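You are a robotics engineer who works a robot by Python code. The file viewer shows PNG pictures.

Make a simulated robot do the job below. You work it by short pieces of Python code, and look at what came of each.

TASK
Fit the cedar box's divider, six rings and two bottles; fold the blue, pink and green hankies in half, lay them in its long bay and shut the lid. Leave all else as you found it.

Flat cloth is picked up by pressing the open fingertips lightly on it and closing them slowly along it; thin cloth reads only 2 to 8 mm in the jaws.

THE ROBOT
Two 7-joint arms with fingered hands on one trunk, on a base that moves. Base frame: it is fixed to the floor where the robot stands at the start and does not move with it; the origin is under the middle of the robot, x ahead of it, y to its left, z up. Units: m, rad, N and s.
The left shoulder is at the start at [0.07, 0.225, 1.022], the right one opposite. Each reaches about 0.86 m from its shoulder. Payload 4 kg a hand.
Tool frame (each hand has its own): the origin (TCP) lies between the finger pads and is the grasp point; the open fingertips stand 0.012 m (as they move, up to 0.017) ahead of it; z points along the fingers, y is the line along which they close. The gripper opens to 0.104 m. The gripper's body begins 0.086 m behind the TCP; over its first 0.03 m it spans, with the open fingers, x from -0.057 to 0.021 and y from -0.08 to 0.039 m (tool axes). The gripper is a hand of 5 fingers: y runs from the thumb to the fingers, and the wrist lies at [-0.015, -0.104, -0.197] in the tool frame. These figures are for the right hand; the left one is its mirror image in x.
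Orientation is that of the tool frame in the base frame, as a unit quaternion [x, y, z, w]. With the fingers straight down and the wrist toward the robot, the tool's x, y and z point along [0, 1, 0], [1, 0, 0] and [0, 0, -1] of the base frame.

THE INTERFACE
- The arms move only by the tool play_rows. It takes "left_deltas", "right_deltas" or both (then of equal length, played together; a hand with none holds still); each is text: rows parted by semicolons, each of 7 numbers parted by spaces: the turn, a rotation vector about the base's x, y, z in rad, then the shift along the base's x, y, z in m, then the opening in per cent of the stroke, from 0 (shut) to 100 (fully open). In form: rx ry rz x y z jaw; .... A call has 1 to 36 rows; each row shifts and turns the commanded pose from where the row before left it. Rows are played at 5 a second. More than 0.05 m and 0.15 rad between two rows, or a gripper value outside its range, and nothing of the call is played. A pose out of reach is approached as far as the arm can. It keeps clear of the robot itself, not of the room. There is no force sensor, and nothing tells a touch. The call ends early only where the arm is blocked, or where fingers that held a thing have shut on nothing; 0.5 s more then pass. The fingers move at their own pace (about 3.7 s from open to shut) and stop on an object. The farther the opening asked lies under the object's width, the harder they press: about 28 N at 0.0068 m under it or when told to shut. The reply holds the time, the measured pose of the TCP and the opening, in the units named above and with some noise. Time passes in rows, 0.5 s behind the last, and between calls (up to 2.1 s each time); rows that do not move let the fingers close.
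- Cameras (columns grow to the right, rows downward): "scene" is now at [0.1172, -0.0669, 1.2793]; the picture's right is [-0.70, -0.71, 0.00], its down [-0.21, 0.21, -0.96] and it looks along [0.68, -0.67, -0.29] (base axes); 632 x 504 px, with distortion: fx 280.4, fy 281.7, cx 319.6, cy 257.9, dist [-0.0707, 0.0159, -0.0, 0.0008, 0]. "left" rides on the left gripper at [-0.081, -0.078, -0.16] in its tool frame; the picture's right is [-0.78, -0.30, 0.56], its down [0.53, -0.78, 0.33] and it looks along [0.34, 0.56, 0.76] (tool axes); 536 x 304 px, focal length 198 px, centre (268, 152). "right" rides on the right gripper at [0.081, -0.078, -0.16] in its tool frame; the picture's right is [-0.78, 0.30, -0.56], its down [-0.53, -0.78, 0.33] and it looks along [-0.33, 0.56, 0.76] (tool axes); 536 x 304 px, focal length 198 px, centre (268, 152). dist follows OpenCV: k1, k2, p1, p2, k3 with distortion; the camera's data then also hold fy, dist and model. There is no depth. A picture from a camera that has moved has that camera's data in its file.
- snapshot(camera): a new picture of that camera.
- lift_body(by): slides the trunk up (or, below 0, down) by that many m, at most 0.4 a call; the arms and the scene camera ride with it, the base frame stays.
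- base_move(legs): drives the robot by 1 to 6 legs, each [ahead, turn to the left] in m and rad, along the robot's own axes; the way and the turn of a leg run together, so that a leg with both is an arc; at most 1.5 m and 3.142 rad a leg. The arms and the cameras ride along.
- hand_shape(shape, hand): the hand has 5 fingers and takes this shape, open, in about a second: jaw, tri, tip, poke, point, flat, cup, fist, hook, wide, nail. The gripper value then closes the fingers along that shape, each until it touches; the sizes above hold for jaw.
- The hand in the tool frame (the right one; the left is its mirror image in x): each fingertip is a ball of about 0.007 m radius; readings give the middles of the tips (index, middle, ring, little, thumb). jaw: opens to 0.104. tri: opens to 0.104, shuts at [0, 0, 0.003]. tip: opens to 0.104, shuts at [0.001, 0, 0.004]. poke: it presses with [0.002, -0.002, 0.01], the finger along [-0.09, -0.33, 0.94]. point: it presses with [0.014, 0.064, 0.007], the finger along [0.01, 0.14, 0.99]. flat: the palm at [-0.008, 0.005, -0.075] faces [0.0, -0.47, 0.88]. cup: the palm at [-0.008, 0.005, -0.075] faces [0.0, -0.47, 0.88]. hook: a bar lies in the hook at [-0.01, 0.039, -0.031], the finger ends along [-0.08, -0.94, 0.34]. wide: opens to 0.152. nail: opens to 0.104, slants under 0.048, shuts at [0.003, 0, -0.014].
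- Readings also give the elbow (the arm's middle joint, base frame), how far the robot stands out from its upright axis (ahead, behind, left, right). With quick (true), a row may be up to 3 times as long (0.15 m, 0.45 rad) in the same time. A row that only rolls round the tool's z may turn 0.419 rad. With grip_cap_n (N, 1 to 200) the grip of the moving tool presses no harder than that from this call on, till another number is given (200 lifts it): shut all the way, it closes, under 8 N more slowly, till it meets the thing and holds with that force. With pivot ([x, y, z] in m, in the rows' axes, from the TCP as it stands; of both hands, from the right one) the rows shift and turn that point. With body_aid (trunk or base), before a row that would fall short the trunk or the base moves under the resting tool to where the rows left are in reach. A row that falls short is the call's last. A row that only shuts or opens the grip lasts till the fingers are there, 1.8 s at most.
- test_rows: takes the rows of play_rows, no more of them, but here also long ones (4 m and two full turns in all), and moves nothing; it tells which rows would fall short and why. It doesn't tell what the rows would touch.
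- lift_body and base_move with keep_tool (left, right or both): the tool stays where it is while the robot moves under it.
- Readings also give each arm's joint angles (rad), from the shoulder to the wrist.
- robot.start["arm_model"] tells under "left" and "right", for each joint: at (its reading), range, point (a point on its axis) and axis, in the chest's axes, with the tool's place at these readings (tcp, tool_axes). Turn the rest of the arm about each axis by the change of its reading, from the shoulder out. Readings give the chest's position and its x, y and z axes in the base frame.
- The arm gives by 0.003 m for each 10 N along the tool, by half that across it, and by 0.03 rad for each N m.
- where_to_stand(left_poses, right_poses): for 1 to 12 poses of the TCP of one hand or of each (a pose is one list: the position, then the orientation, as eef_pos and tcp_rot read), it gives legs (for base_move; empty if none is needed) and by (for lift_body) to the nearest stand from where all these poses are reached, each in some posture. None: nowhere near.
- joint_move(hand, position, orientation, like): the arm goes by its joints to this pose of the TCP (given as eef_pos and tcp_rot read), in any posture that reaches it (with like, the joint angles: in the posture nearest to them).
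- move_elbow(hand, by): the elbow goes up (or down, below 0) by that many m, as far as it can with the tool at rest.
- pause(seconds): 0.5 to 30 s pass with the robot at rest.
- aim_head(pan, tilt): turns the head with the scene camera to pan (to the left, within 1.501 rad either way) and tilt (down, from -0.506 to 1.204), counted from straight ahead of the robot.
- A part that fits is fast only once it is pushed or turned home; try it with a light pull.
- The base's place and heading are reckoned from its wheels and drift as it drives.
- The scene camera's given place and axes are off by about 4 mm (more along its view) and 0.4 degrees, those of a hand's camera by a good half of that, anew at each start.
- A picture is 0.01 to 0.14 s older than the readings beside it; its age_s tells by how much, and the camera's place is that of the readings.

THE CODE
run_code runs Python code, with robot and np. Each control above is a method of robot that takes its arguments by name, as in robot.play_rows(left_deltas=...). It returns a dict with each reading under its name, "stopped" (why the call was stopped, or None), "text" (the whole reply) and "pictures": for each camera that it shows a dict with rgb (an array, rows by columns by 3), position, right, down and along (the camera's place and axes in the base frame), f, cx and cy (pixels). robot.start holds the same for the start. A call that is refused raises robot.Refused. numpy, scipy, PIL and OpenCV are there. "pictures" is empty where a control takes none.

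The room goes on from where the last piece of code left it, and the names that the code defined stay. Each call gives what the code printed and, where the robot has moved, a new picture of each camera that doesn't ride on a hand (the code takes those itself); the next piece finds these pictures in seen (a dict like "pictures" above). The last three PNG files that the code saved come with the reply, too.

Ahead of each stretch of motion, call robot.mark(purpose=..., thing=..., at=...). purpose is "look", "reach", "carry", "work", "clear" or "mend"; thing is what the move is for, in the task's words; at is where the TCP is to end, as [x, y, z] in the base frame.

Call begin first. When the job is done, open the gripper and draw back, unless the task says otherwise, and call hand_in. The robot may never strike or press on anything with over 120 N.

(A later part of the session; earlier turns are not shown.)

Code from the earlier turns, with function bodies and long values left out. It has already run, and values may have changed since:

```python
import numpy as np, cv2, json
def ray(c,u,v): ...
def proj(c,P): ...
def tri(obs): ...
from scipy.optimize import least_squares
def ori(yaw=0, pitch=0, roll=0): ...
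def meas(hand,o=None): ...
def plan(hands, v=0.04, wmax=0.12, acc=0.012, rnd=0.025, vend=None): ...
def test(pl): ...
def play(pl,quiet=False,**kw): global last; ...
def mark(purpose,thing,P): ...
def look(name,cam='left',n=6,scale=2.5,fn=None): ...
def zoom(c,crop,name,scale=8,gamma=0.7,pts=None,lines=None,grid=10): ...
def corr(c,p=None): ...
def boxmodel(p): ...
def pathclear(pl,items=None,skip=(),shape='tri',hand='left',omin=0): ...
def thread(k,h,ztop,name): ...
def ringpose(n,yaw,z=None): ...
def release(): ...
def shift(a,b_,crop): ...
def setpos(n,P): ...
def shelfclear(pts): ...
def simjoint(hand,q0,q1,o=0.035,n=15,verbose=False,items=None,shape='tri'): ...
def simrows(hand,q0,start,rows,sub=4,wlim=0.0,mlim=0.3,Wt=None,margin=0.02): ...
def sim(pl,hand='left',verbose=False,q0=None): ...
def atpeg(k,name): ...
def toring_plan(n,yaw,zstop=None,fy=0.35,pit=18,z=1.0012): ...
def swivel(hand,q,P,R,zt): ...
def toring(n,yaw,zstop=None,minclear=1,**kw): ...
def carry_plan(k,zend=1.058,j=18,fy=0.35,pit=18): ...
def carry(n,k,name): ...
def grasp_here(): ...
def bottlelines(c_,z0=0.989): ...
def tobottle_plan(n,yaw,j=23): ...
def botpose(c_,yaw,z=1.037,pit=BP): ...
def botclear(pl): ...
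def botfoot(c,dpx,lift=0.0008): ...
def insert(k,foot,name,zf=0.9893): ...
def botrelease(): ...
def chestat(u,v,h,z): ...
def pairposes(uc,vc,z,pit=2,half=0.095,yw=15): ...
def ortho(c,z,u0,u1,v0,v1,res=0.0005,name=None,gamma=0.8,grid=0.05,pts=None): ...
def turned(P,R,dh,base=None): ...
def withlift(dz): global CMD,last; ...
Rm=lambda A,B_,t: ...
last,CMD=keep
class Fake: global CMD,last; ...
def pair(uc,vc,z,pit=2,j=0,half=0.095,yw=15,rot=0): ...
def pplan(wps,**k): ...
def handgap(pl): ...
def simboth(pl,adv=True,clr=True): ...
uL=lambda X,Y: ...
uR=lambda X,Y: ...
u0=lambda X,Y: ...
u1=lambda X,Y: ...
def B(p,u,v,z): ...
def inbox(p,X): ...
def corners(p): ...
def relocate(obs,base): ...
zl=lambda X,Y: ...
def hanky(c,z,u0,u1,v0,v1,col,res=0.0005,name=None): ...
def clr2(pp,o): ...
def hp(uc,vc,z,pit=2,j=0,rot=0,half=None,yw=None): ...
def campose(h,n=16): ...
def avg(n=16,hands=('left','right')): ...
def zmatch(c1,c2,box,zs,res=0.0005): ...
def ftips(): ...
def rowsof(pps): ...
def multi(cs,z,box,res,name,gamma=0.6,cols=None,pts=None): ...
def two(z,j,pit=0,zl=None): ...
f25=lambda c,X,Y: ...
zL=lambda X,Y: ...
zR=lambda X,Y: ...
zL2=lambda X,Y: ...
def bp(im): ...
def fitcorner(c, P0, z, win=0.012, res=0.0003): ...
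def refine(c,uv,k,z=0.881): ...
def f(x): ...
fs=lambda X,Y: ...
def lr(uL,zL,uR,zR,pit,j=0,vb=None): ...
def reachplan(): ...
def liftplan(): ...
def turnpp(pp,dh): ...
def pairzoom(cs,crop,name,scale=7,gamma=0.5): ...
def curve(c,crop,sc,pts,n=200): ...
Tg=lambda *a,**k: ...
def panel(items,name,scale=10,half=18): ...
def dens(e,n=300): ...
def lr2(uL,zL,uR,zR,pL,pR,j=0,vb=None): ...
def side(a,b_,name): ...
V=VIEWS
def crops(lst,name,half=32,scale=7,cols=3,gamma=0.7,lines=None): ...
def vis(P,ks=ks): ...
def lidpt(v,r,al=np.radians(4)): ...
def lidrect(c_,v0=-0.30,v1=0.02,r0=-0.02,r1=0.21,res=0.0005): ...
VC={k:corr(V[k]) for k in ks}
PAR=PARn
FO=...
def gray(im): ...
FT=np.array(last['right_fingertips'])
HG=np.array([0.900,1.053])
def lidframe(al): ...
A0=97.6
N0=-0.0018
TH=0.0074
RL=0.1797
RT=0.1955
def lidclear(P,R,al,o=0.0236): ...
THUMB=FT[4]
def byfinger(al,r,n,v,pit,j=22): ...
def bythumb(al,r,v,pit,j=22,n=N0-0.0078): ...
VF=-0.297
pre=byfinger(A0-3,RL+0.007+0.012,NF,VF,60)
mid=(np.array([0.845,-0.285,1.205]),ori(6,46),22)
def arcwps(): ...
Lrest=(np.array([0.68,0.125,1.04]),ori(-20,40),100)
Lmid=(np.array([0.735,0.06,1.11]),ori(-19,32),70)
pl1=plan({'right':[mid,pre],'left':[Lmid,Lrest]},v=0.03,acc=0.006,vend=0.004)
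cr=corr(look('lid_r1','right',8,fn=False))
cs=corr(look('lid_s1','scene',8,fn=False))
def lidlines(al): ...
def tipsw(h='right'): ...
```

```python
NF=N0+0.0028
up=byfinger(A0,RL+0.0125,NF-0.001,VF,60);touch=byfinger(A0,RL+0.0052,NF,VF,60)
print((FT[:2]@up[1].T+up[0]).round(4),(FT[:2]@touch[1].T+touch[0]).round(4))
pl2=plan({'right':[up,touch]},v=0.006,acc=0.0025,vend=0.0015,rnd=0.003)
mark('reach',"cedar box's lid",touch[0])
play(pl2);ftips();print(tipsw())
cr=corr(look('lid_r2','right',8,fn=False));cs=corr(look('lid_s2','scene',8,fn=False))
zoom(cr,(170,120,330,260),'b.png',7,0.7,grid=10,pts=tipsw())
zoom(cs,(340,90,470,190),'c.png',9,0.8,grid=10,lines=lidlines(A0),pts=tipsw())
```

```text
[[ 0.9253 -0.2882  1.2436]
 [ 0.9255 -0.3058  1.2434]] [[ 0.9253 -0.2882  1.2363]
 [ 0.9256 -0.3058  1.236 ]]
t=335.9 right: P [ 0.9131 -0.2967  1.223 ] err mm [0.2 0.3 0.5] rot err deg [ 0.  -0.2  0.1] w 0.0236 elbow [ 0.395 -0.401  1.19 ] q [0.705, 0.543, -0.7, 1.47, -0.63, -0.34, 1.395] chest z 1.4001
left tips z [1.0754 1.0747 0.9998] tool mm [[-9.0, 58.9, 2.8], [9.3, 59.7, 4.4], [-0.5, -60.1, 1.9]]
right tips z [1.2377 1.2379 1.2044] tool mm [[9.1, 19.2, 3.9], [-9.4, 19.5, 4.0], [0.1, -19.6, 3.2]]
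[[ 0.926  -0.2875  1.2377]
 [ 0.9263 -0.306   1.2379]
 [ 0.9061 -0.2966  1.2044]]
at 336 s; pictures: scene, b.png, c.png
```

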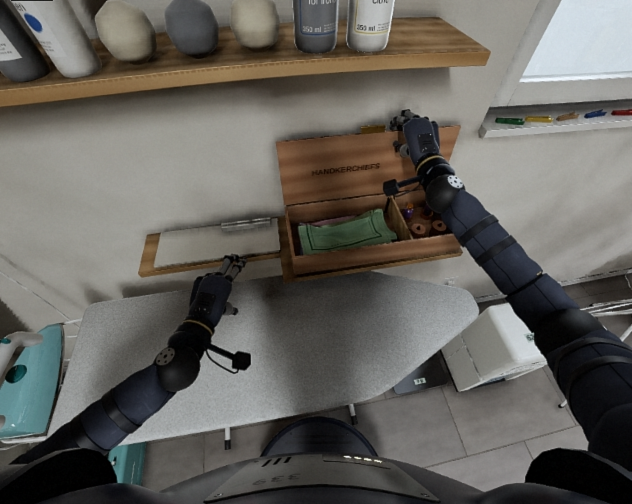

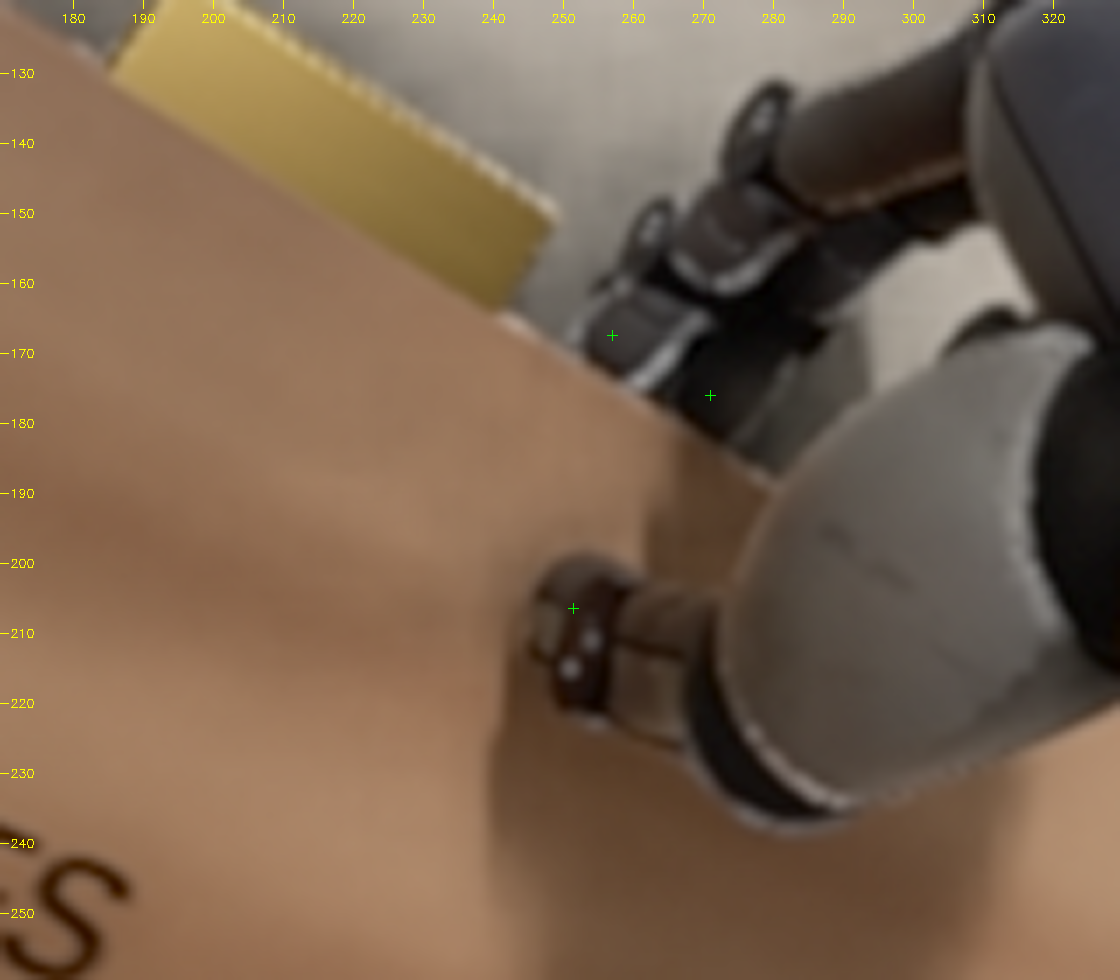

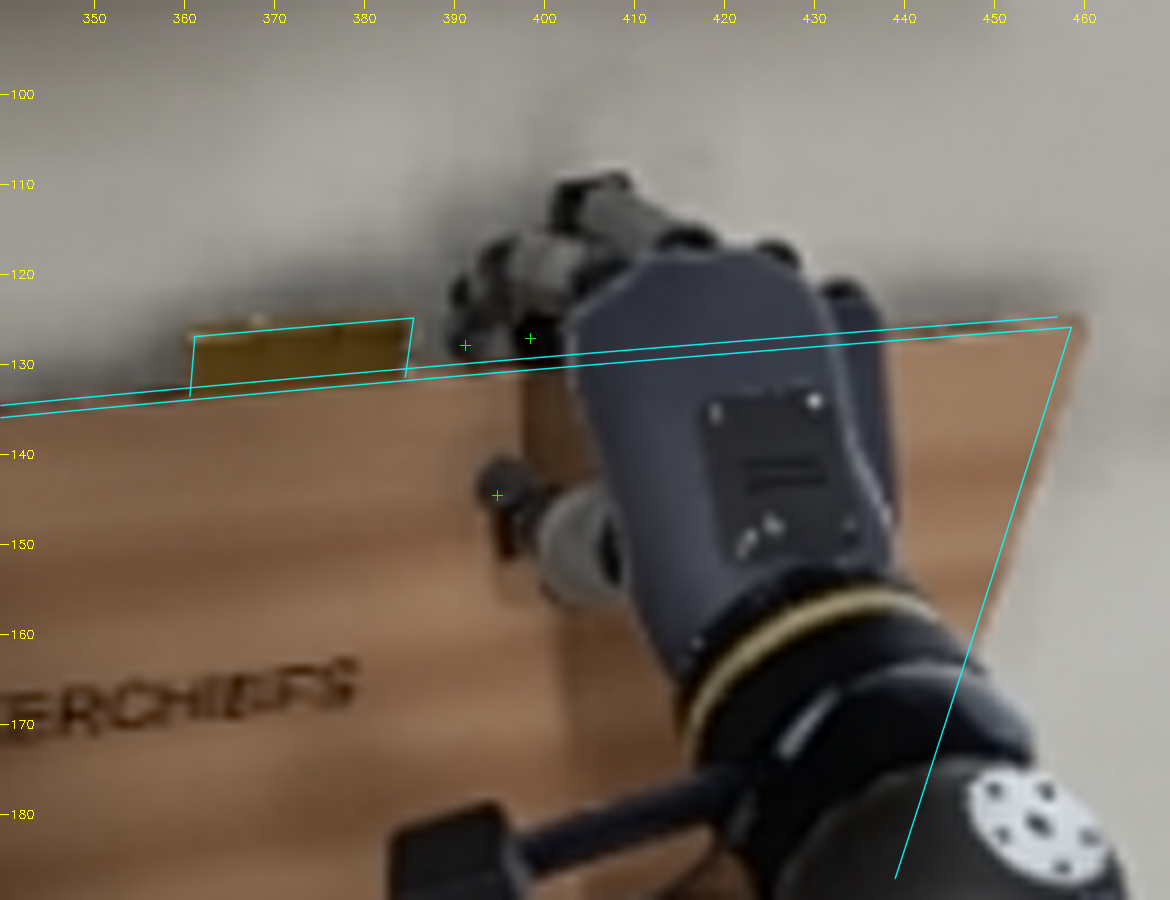

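```python
pl3=plan({'right':[byfinger(a,RL+0.0046,NF,VF,60+(A0-a)*0.28) for a in (95,91,87,83,80)]},v=0.009,acc=0.002,vend=0.003,rnd=0.003)
mark('work',"cedar box's lid",pl3['right'][-1][0])
play(pl3);ftips();print(tipsw())
cr=corr(look('lid_r3','right',8,fn=False));cs=corr(look('lid_s3','scene',8,fn=False))
zoom(cr,(120,80,380,280),'b.png',4.5,0.7,grid=20,pts=tipsw(),lines=lidlines(80))
zoom(cs,(260,90,490,290),'c.png',5,0.8,grid=20,lines=lidlines(80),pts=tipsw())
```

```text
t=338.1 right: P [ 0.8577 -0.2974  1.2198] err mm [ 0.1 -0.4 -0.2] rot err deg [-0.2  0.1  0.1] w 0.0244 elbow [ 0.342 -0.401  1.156] q [0.478, 0.565, -0.545, 1.667, -0.841, -0.328, 1.491] chest z 1.4003
left tips z [1.0753 1.0746 0.9999] tool mm [[-9.0, 58.9, 2.8], [9.3, 59.7, 4.4], [-0.5, -60.1, 1.9]]
right tips z [1.2351 1.2345 1.2007] tool mm [[8.8, 18.2, 2.8], [-9.0, 17.9, 3.6], [0.1, -19.6, 3.2]]
[[ 0.868  -0.2886  1.2351]
 [ 0.8686 -0.3064  1.2345]
 [ 0.8522 -0.2974  1.2007]]
at 338 s; pictures: scene, b.png, c.png
```

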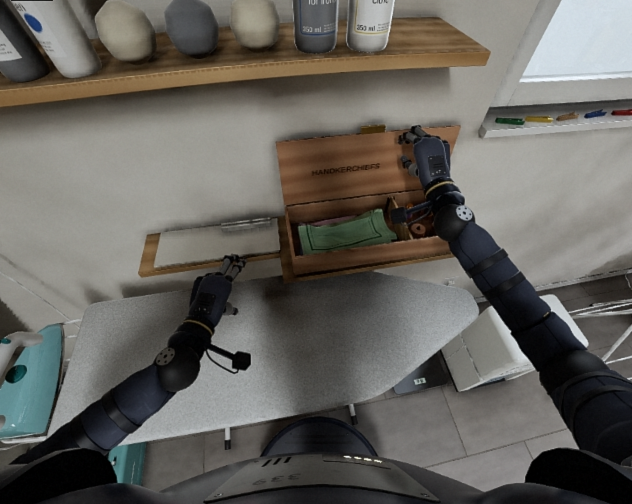

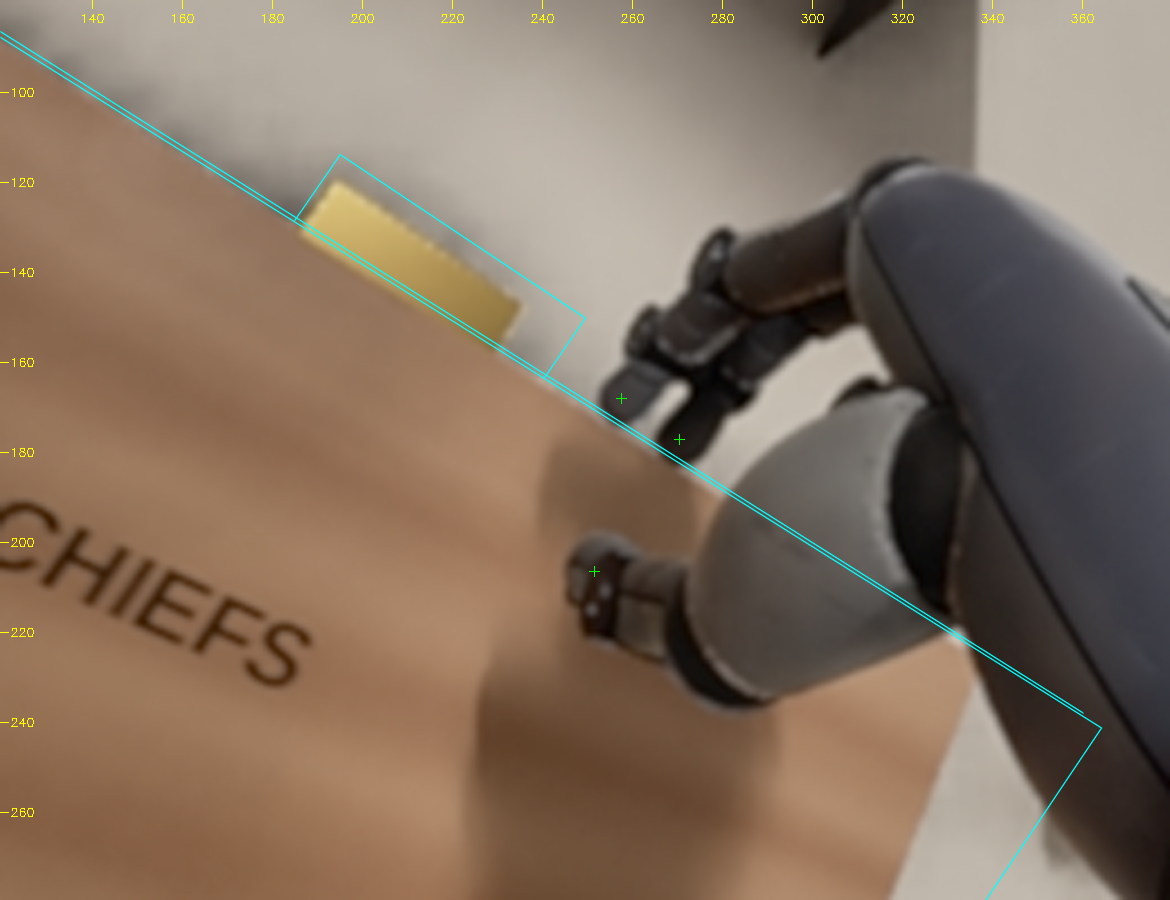

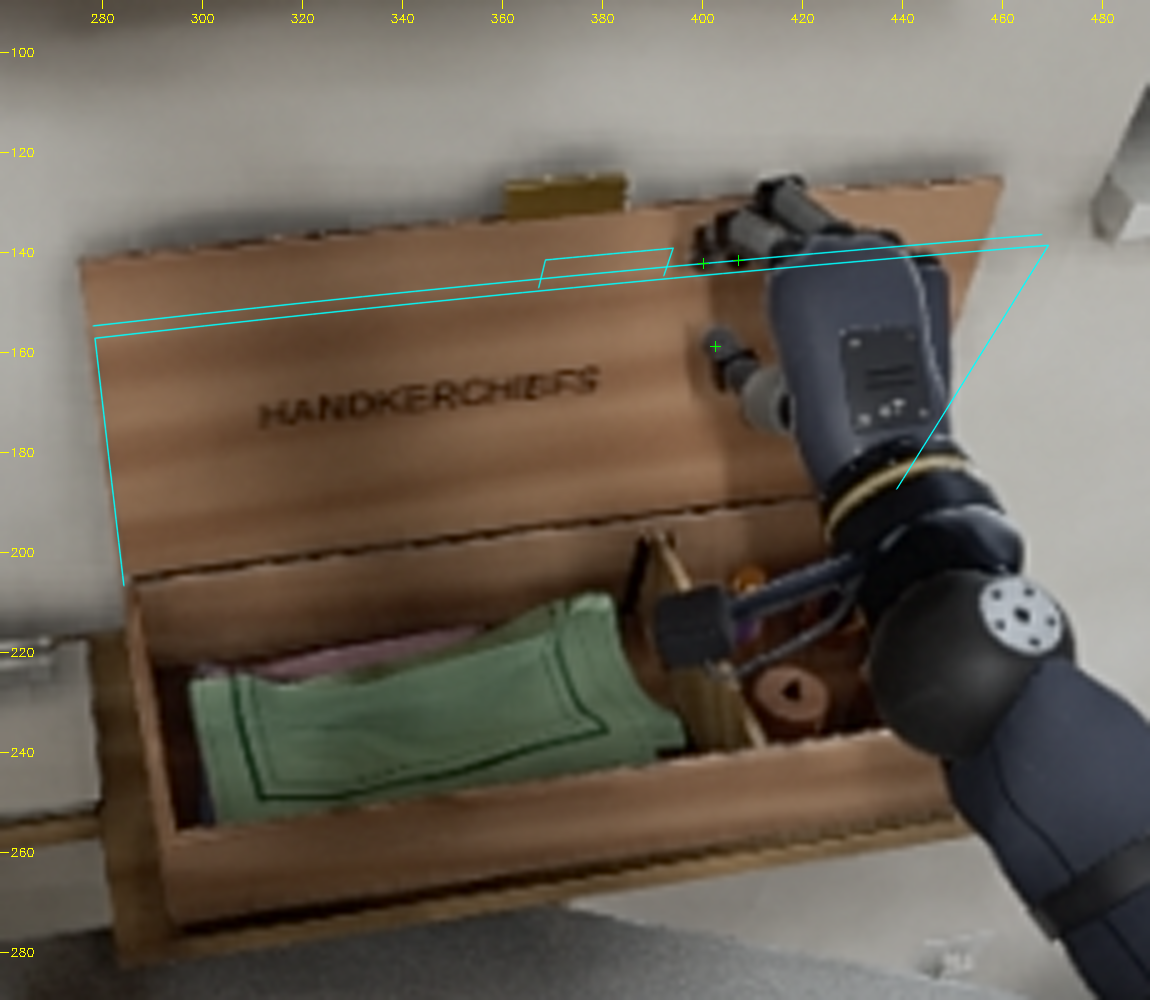

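```python
NF=N0+0.0038
PRESS=0.0025
a1=byfinger(88,RL+0.012,NF,VF,62);up=byfinger(A0,RL+0.0115,NF-0.001,VF,60);touch=byfinger(A0,RL+PRESS,NF,VF,60)
print((FT[:2]@up[1].T+up[0]).round(4),(FT[:2]@touch[1].T+touch[0]).round(4))
pl2=plan({'right':[a1,up,touch]},v=0.012,acc=0.003,vend=0.0012,rnd=0.003)
for r in pl2['right']: print(np.round(r[0],4),{k:float(v) for k,v in lidclear(r[0],r[1],A0).items() if k in('th_lid','rest_lid','wall')})
mark('mend',"cedar box's lid",touch[0])
play(pl2);ftips();print(tipsw())
cr=corr(look('lid_r4','right',8,fn=False));cs=corr(look('lid_s4','scene',8,fn=False))
zoom(cr,(170,120,330,260),'b.png',7,0.7,grid=10,pts=tipsw())
```

```text
[[ 0.9262 -0.2882  1.2425]
 [ 0.9264 -0.3058  1.2423]] [[ 0.926  -0.2882  1.2335]
 [ 0.9262 -0.3058  1.2332]]
[ 0.8605 -0.297   1.2211] {'th_lid': 55.9, 'rest_lid': 43.1, 'wall': 53.5}
[ 0.8659 -0.297   1.2234] {'th_lid': 51.1, 'rest_lid': 37.9, 'wall': 48.0}
[ 0.8737 -0.297   1.2266] {'th_lid': 44.0, 'rest_lid': 30.6, 'wall': 39.9}
[ 0.8829 -0.297   1.2301] {'th_lid': 35.7, 'rest_lid': 23.0, 'wall': 30.5}
[ 0.8916 -0.297   1.23  ] {'th_lid': 27.3, 'rest_lid': 15.3, 'wall': 21.6}
[ 0.8993 -0.297   1.2296] {'th_lid': 19.8, 'rest_lid': 9.2, 'wall': 13.8}
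[ 0.9059 -0.297   1.2292] {'th_lid': 13.3, 'rest_lid': 5.6, 'wall': 7.1}
[ 0.9114 -0.297   1.2288] {'th_lid': 8.0, 'rest_lid': 4.9, 'wall': 1.5}
[ 0.9136 -0.297   1.2264] {'th_lid': 5.5, 'rest_lid': 2.8, 'wall': -0.7}
[ 0.9136 -0.297   1.2231] {'th_lid': 5.1, 'rest_lid': -0.4, 'wall': -0.7}
[ 0.9135 -0.297   1.2208] {'th_lid': 4.8, 'rest_lid': -2.7, 'wall': -0.7}
[ 0.9135 -0.297   1.2196] {'th_lid': 4.7, 'rest_lid': -3.9, 'wall': -0.7}
t=341.0 right: P [ 0.9133 -0.2964  1.2212] err mm [-0.2  0.6  1.6] rot err deg [-0.3 -0.5  0.1] w 0.0238 elbow [ 0.395 -0.397  1.186] q [0.693, 0.529, -0.682, 1.461, -0.656, -0.328, 1.398] chest z 1.4003
left tips z [1.0755 1.0748 0.9999] tool mm [[-9.0, 58.9, 2.8], [9.3, 59.7, 4.4], [-0.5, -60.1, 1.9]]
right tips z [1.2367 1.2362 1.2026] tool mm [[9.3, 20.0, 3.9], [-9.3, 19.7, 4.4], [0.1, -19.6, 3.2]]
[[ 0.9265 -0.287   1.2367]
 [ 0.9268 -0.3056  1.2362]
 [ 0.9064 -0.2964  1.2026]]
at 341 s; pictures: scene, b.png
```

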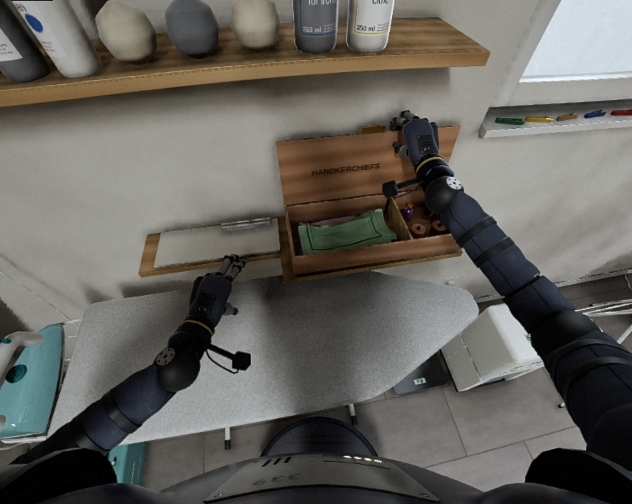

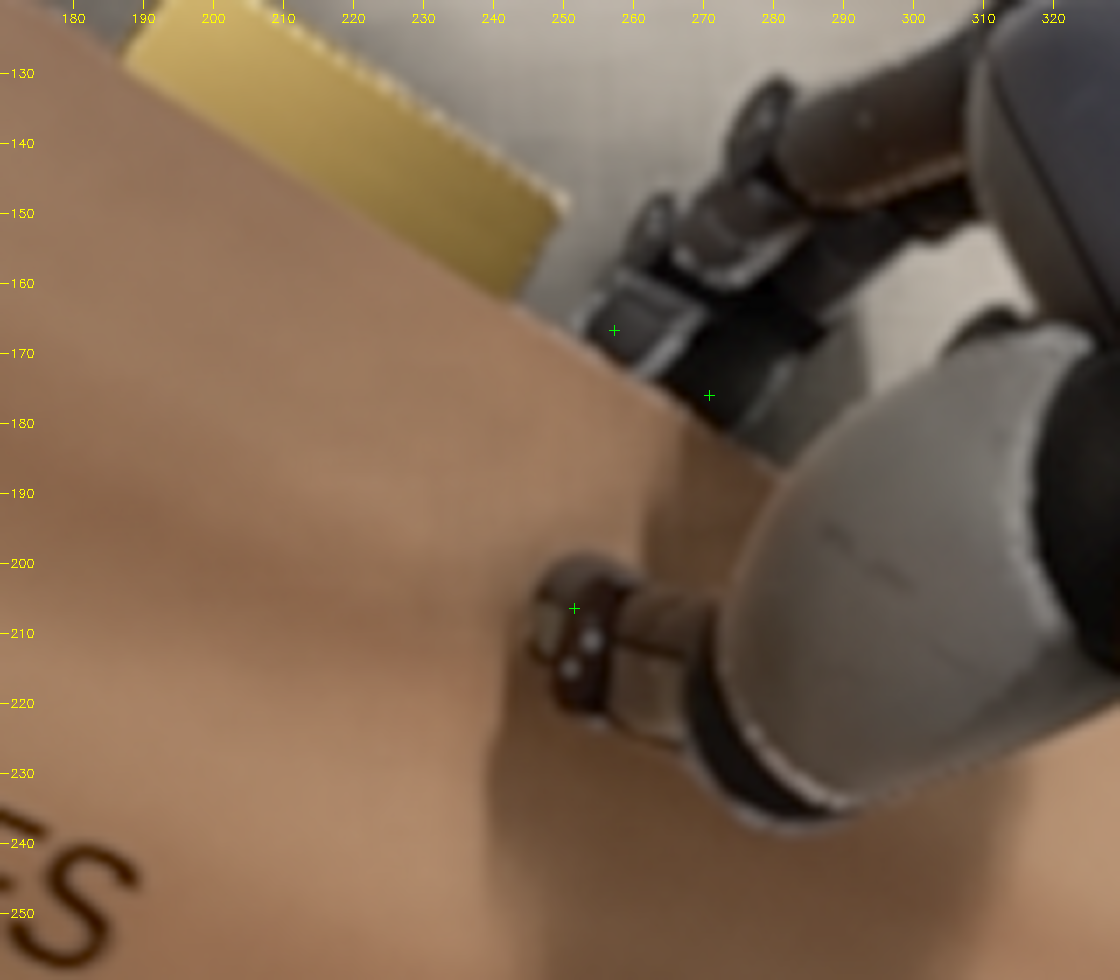

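```python
pl3=plan({'right':[byfinger(a,RL+PRESS,NF,VF,60+(A0-a)*0.28) for a in (95,93,91)]},v=0.006,acc=0.0015,vend=0.003,rnd=0.003)
mark('work',"cedar box's lid",pl3['right'][-1][0])
play(pl3);ftips();print(tipsw())
cr=corr(look('lid_r5','right',8,fn=False));cs=corr(look('lid_s5','scene',8,fn=False))
zoom(cr,(120,80,380,280),'b.png',4.5,0.7,grid=20,pts=tipsw(),lines=lidlines(91))
zoom(cs,(260,90,490,290),'c.png',5,0.8,grid=20,lines=lidlines(91),pts=tipsw())
```

```text
t=342.5 right: P [ 0.8932 -0.2964  1.2216] err mm [0.2 0.6 0.6] rot err deg [-0.1  0.1  0. ] w 0.0236 elbow [ 0.376 -0.401  1.176] q [0.621, 0.55, -0.637, 1.546, -0.686, -0.339, 1.403] chest z 1.4003
left tips z [1.0751 1.0744 0.9997] tool mm [[-9.0, 58.9, 2.8], [9.3, 59.7, 4.4], [-0.5, -60.1, 1.9]]
right tips z [1.2352 1.2346 1.2028] tool mm [[8.4, 17.8, 4.3], [-8.9, 16.9, 3.9], [0.1, -19.6, 3.2]]
[[ 0.9054 -0.288   1.2352]
 [ 0.9047 -0.3053  1.2346]
 [ 0.8867 -0.2963  1.2028]]
at 343 s; pictures: scene, b.png, c.png
```

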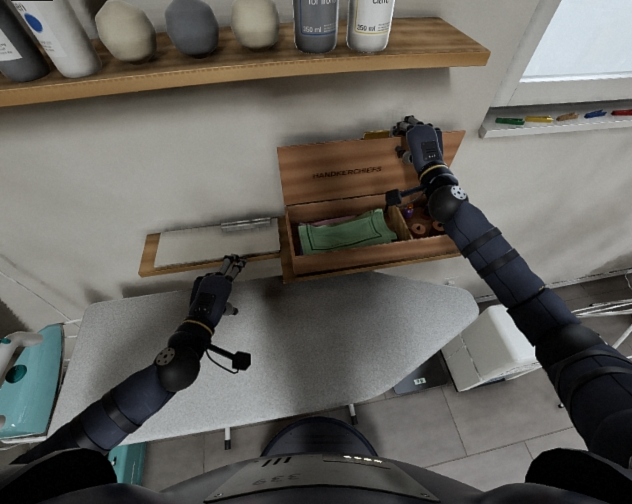

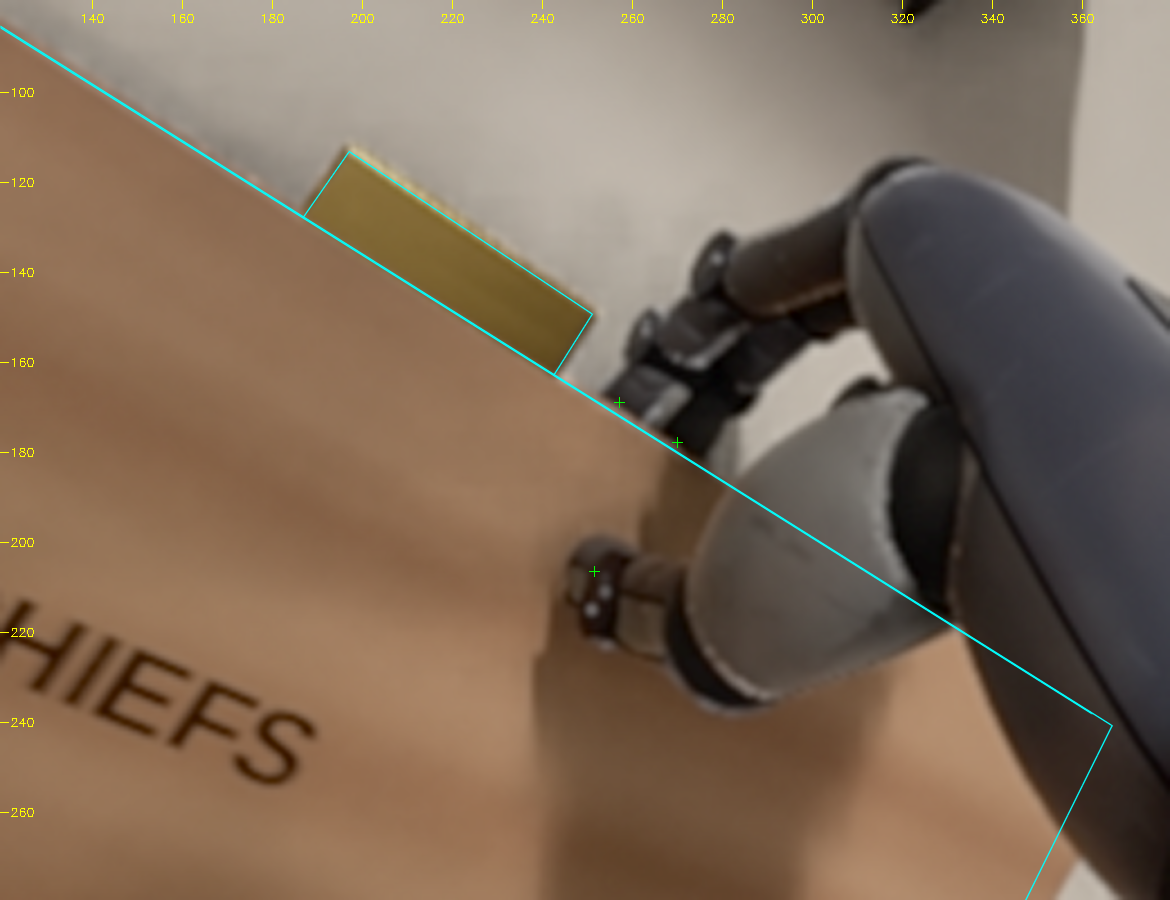

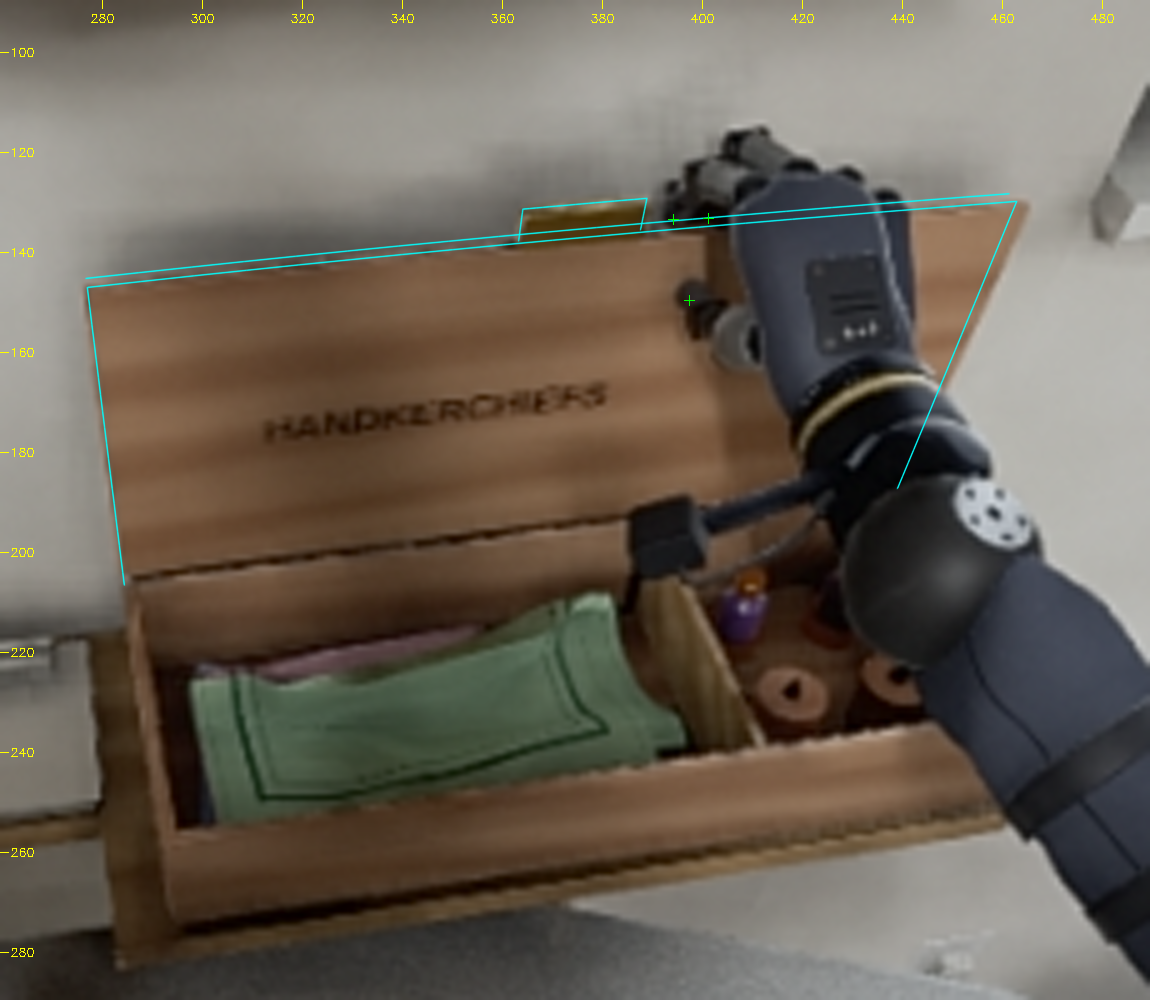

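```python
def fitlid(c_,pts):
    f=lambda al,r,n,v:np.array([*(HG+r*lidframe(al)[0]+n*lidframe(al)[1])])[[0,0,1]]*[1,0,1]+[0,v,0]
    r=least_squares(lambda x:np.concatenate([proj(c_,f(x[0],*p))[0]-uv for p,uv in pts]),[90.]);return r.x[0],np.round(r.fun,1)
print(fitlid(cr,[((RL,N0+.002,-0.211),(186.5,126.5)),((RL,N0+.002,-0.271),(243,162.5)),((RT+.001,N0+.002,-0.211),(196.5,111.5)),((RT+.001,N0+.002,-0.271),(252,149))]))
wp=[byfinger(a,r,NF,VF,p) for a,r,p in [(87,RL+0.0025,62),(82,RL+0.0015,62),(77,RL+0.0005,62),(72,RL,62)]]
for (P,R,j),a in zip(wp,(87,82,77,72)):
    th=(P+R@THUMB)[[0,2]]-HG;rt=np.linalg.norm(th);at=np.degrees(np.arctan2(th[1],-th[0]))+np.degrees((0.0078-N0)/rt)
    print(a,'thumb r',round(rt,3),'lid on thumb',round(at,1),{k:float(v) for k,v in lidclear(P,R,at).items() if k[:2] in('th','re')})
pl3=plan({'right':wp},v=0.012,acc=0.003,vend=0.004,rnd=0.003)
mark('work',"cedar box's lid",pl3['right'][-1][0])
play(pl3);ftips();print(tipsw())
cr=corr(look('lid_r6','right',8,fn=False));cs=corr(look('lid_s6','scene',8,fn=False))
zoom(cr,(120,80,380,280),'b.png',4.5,0.7,grid=20,pts=tipsw(),lines=lidlines(at))
zoom(cs,(260,90,490,290),'c.png',5,0.8,grid=20,lines=lidlines(at),pts=tipsw())
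```

```text
(np.float64(90.43828701770158), array([ 0.4,  1.2,  0. ,  0.5,  1.3,  0.5,  0.2, -0.4]))
87 thumb r 0.151 lid on thumb 83.7 {'th_lid': 0.8, 'th_tab': 31.3, 'rest_lid': 0.6, 'rest_tab': 10.2}
82 thumb r 0.153 lid on thumb 77.7 {'th_lid': 0.7, 'th_tab': 30.4, 'rest_lid': 3.3, 'rest_tab': 10.8}
77 thumb r 0.154 lid on thumb 71.8 {'th_lid': 0.5, 'th_tab': 29.4, 'rest_lid': 5.6, 'rest_tab': 12.0}
72 thumb r 0.156 lid on thumb 66.0 {'th_lid': 0.4, 'th_tab': 27.9, 'rest_lid': 8.2, 'rest_tab': 13.9}
t=344.6 right: P [ 0.8345 -0.2972  1.2104] err mm [ 0.2 -0.2  0. ] rot err deg [-0.2 -0.1  0. ] w 0.024 elbow [ 0.323 -0.42   1.164] q [0.447, 0.648, -0.583, 1.759, -0.733, -0.396, 1.442] chest z 1.4003
left tips z [1.0752 1.0745 0.9998] tool mm [[-9.0, 58.9, 2.8], [9.3, 59.7, 4.4], [-0.5, -60.1, 1.9]]
right tips z [1.2241 1.2254 1.1916] tool mm [[8.4, 17.8, 4.3], [-7.8, 19.3, 4.5], [0.1, -19.6, 3.2]]
[[ 0.8466 -0.2887  1.2241]
 [ 0.8475 -0.3049  1.2254]
 [ 0.8281 -0.2971  1.1916]]
at 345 s; pictures: scene, b.png, c.png
```

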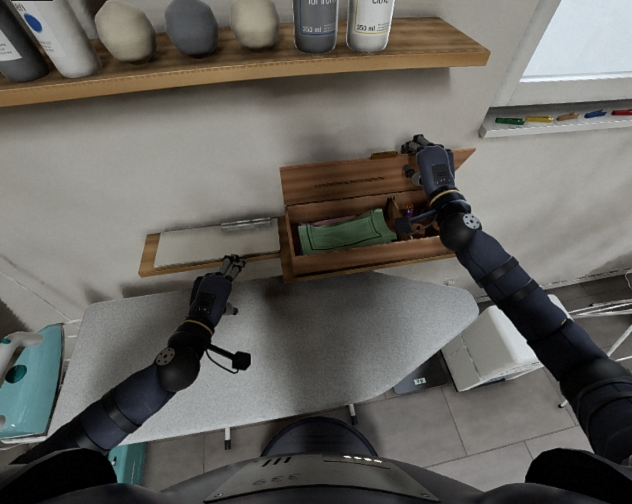

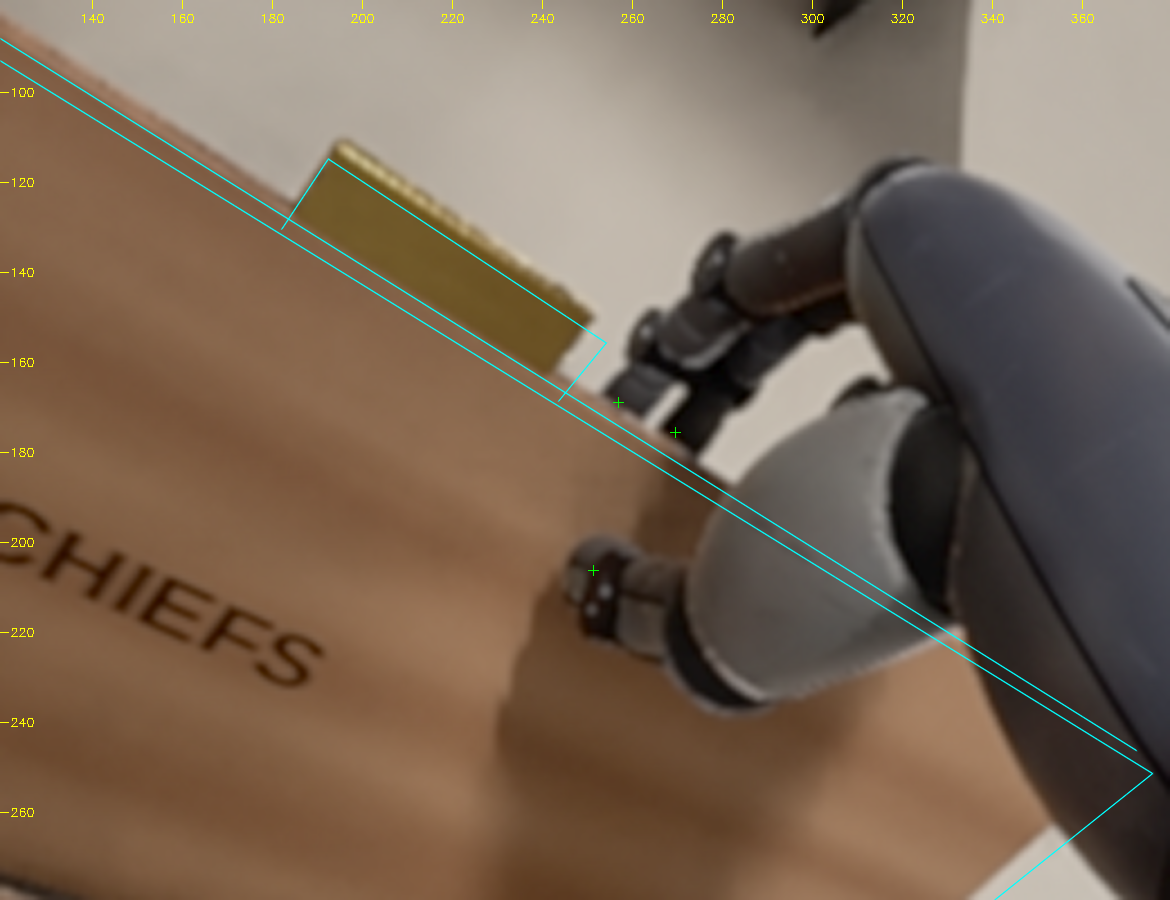

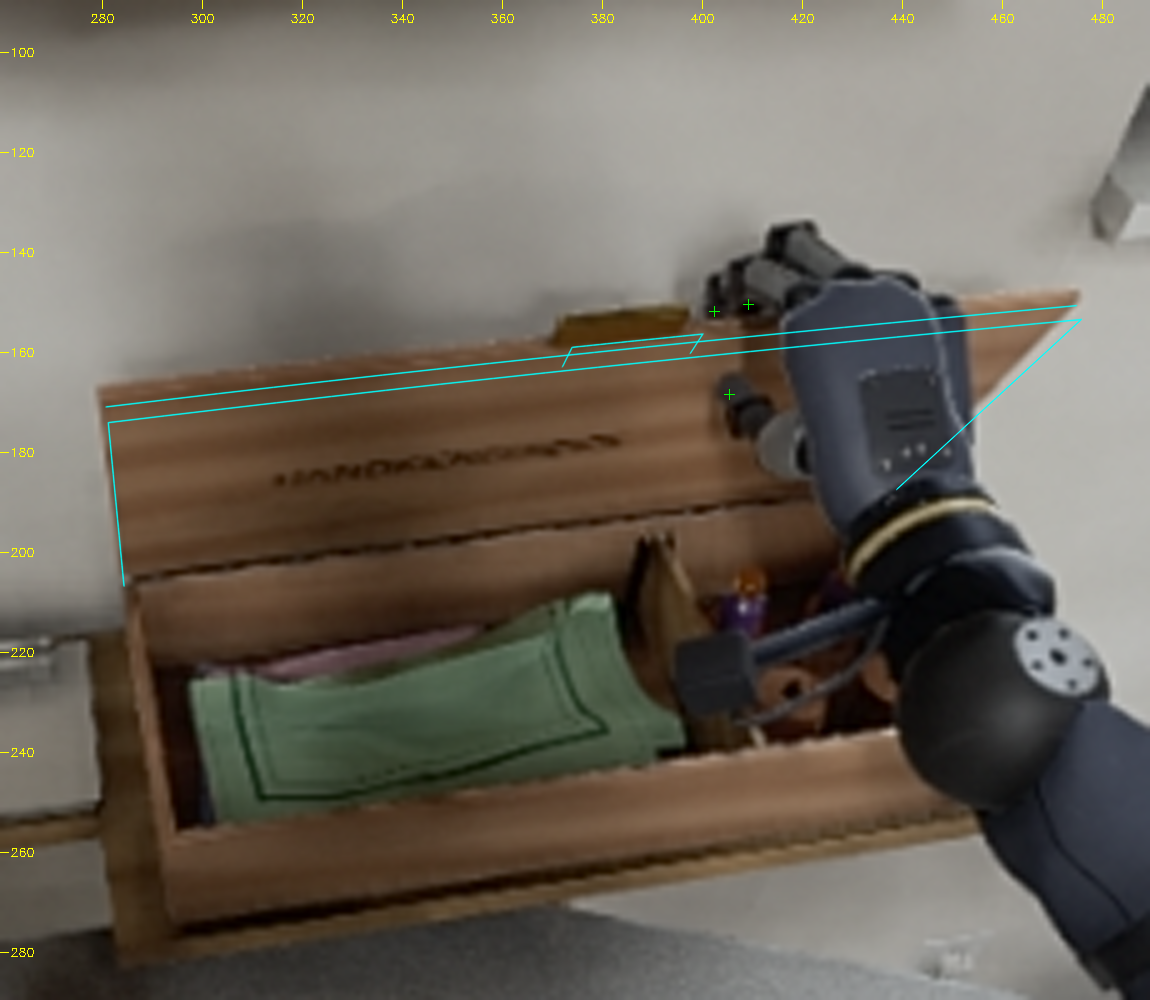

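```python
zoom(cr,(170,95,290,195),'a.png',9,0.7,grid=10,pts=tipsw())
zoom(cs,(270,135,490,185),'b.png',6,0.7,grid=10)
for n,ob in {'TL':[(cr,194.5,110.7),(cs,371,154)],'TR':[(cr,251.5,150),(cs,397.5,151.5)]}.items():
    P,e=tri(ob);d=P[[0,2]]-HG;print(n,P,e,'r',np.linalg.norm(d),'ang',np.degrees(np.arctan2(d[1],-d[0])))
def onv(c_,x,y,v):
    o,r=ray(c_,x,y);return o+r*(v-o[1])/r[1]
for n,p,v in (('TR',(251.5,150),-0.2705),('BR',(241.5,163),-0.2705)):
    P=onv(cr,*p,v);d=P[[0,2]]-HG;print(n,P,'r',np.linalg.norm(d),'ang',np.degrees(np.arctan2(d[1],-d[0])))
```

```text
TL [ 0.8339 -0.2088  1.2361] [0.001, 0.001] r 0.19470993494619904 ang 70.15229961595576
TR [ 0.8333 -0.2692  1.2357] [0.0003, 0.0003] r 0.19450046905675444 ang 69.95923642069903
TR [ 0.8369 -0.2705  1.2362] r 0.19375418238949274 ang 70.99429935340304
BR [ 0.8423 -0.2705  1.2208] r 0.1774350173470403 ang 71.01117791268797
at 345 s; pictures: a.png, b.png
```

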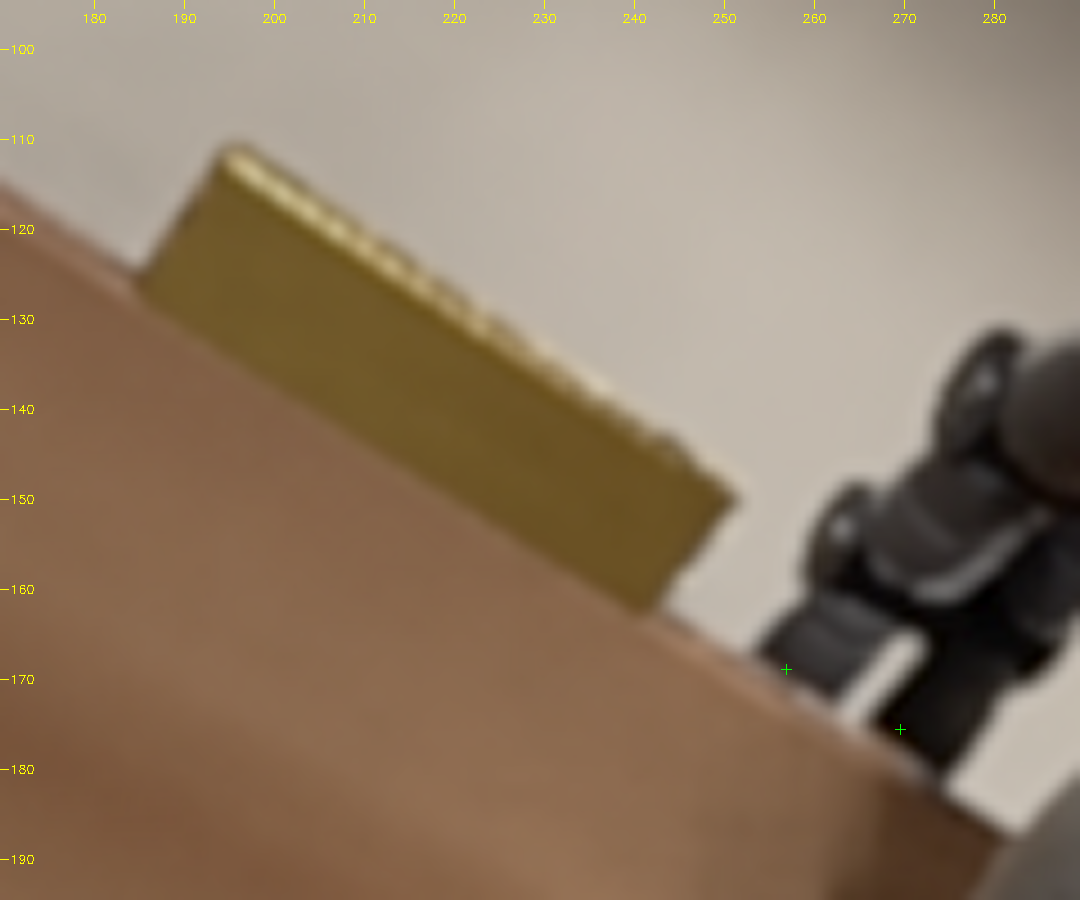

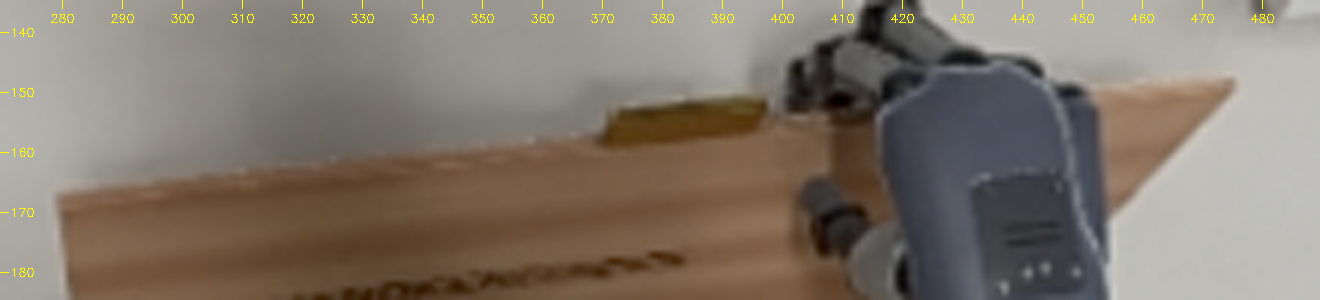

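```python
NB=N0+TH+0.007
spec=[(64,0.1755,-0.296,62),(56,0.172,-0.289,61),(47,0.171,-0.274,60),(38,0.170,-0.259,59),(29,0.170,-0.249,58),(21,0.171,-0.244,57),(14,0.171,-0.243,56)]
wp=[byfinger(a,r,NB,v,p) for a,r,v,p in spec]
for (P,R,j),s in zip(wp,spec):
    th=(P+R@THUMB)[[0,2]]-HG;rt=np.linalg.norm(th);at=np.degrees(np.arctan2(th[1],-th[0]))+np.degrees((0.0078-N0)/rt)
    print(s[0],'thumb r',round(rt,3),'on thumb',round(at,1),{k:float(v) for k,v in lidclear(P,R,s[0]).items()})
pl4=plan({'right':wp},v=0.017,acc=0.004,vend=0.003,rnd=0.006)
with Fake(): sim(pl4,'right')
mark('work',"cedar box's lid",wp[-1][0])
play(pl4);ftips();print(tipsw())
cr=corr(look('lid_r7','right',8,fn=False));cs=corr(look('lid_s7','scene',8,fn=False));cl=corr(look('lid_l7','left',8,fn=False))
zoom(cr,(60,60,420,304),'a.png',3.5,0.7,grid=20,pts=tipsw(),lines=lidlines(14)+boxmodel(PAR)[12:16])
zoom(cl,(236,0,536,200),'b.png',4,0.7,grid=20,lines=lidlines(14))
zoom(cs,(260,160,490,320),'c.png',5,0.8,grid=20,lines=lidlines(14),pts=tipsw())
```

```text
64 thumb r 0.155 on thumb 60.7 {'th_lid': 9.2, 'th_tab': 31.6, 'rest_lid': -0.2, 'rest_tab': 9.4, 'box': 121.0, 'wall': 91.0, 'shelf': 191.0}
56 thumb r 0.157 on thumb 51.7 {'th_lid': 12.0, 'th_tab': 27.9, 'rest_lid': 0.5, 'rest_tab': 4.1, 'box': 108.1, 'wall': 111.2, 'shelf': 178.1}
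47 thumb r 0.163 on thumb 42.0 {'th_lid': 14.0, 'th_tab': 21.2, 'rest_lid': 0.6, 'rest_tab': 2.9, 'box': 92.9, 'wall': 132.8, 'shelf': 162.9}
38 thumb r 0.168 on thumb 32.7 {'th_lid': 15.0, 'th_tab': 19.0, 'rest_lid': 0.6, 'rest_tab': 4.2, 'box': 74.6, 'wall': 151.6, 'shelf': 144.6}
29 thumb r 0.175 on thumb 23.9 {'th_lid': 14.9, 'th_tab': 16.6, 'rest_lid': 0.7, 'rest_tab': 5.3, 'box': 54.7, 'wall': 168.0, 'shelf': 124.2}
21 thumb r 0.181 on thumb 16.4 {'th_lid': 13.8, 'th_tab': 14.8, 'rest_lid': 0.6, 'rest_tab': 5.3, 'box': 36.9, 'wall': 180.5, 'shelf': 104.6}
14 thumb r 0.186 on thumb 10.0 {'th_lid': 13.0, 'th_tab': 13.1, 'rest_lid': 0.6, 'rest_tab': 5.3, 'box': 19.1, 'wall': 188.3, 'shelf': 86.5}
sim right: end q [ 0.01  0.58 -0.52  1.94 -1.08 -0.44  1.56] elbow [ 0.22 -0.38  1.12] zmax 1.16 zmin 1.12 err 0.0001 margin 0.55 (j4 row 9) shelf 0.220 dq 0.04
t=348.0 right: P [ 0.7242 -0.2427  1.0936] err mm [ 0.6  0.3 -0.2] rot err deg [ 0.  -0.2 -0.1] w 0.022 elbow [ 0.217 -0.381  1.119] q [0.009, 0.578, -0.524, 1.934, -1.1, -0.438, 1.578] chest z 1.4005
left tips z [1.0752 1.0745 0.9998] tool mm [[-9.0, 58.9, 2.8], [9.3, 59.7, 4.4], [-0.5, -60.1, 1.9]]
right tips z [1.106  1.1071 1.0759] tool mm [[8.4, 17.8, 4.3], [-7.8, 19.3, 4.5], [-0.6, -19.5, 2.7]]
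[[ 0.7377 -0.2343  1.106 ]
 [ 0.7387 -0.2505  1.1071]
 [ 0.7156 -0.2433  1.0759]]
at 348 s; pictures: scene, a.png, b.png, c.png
```

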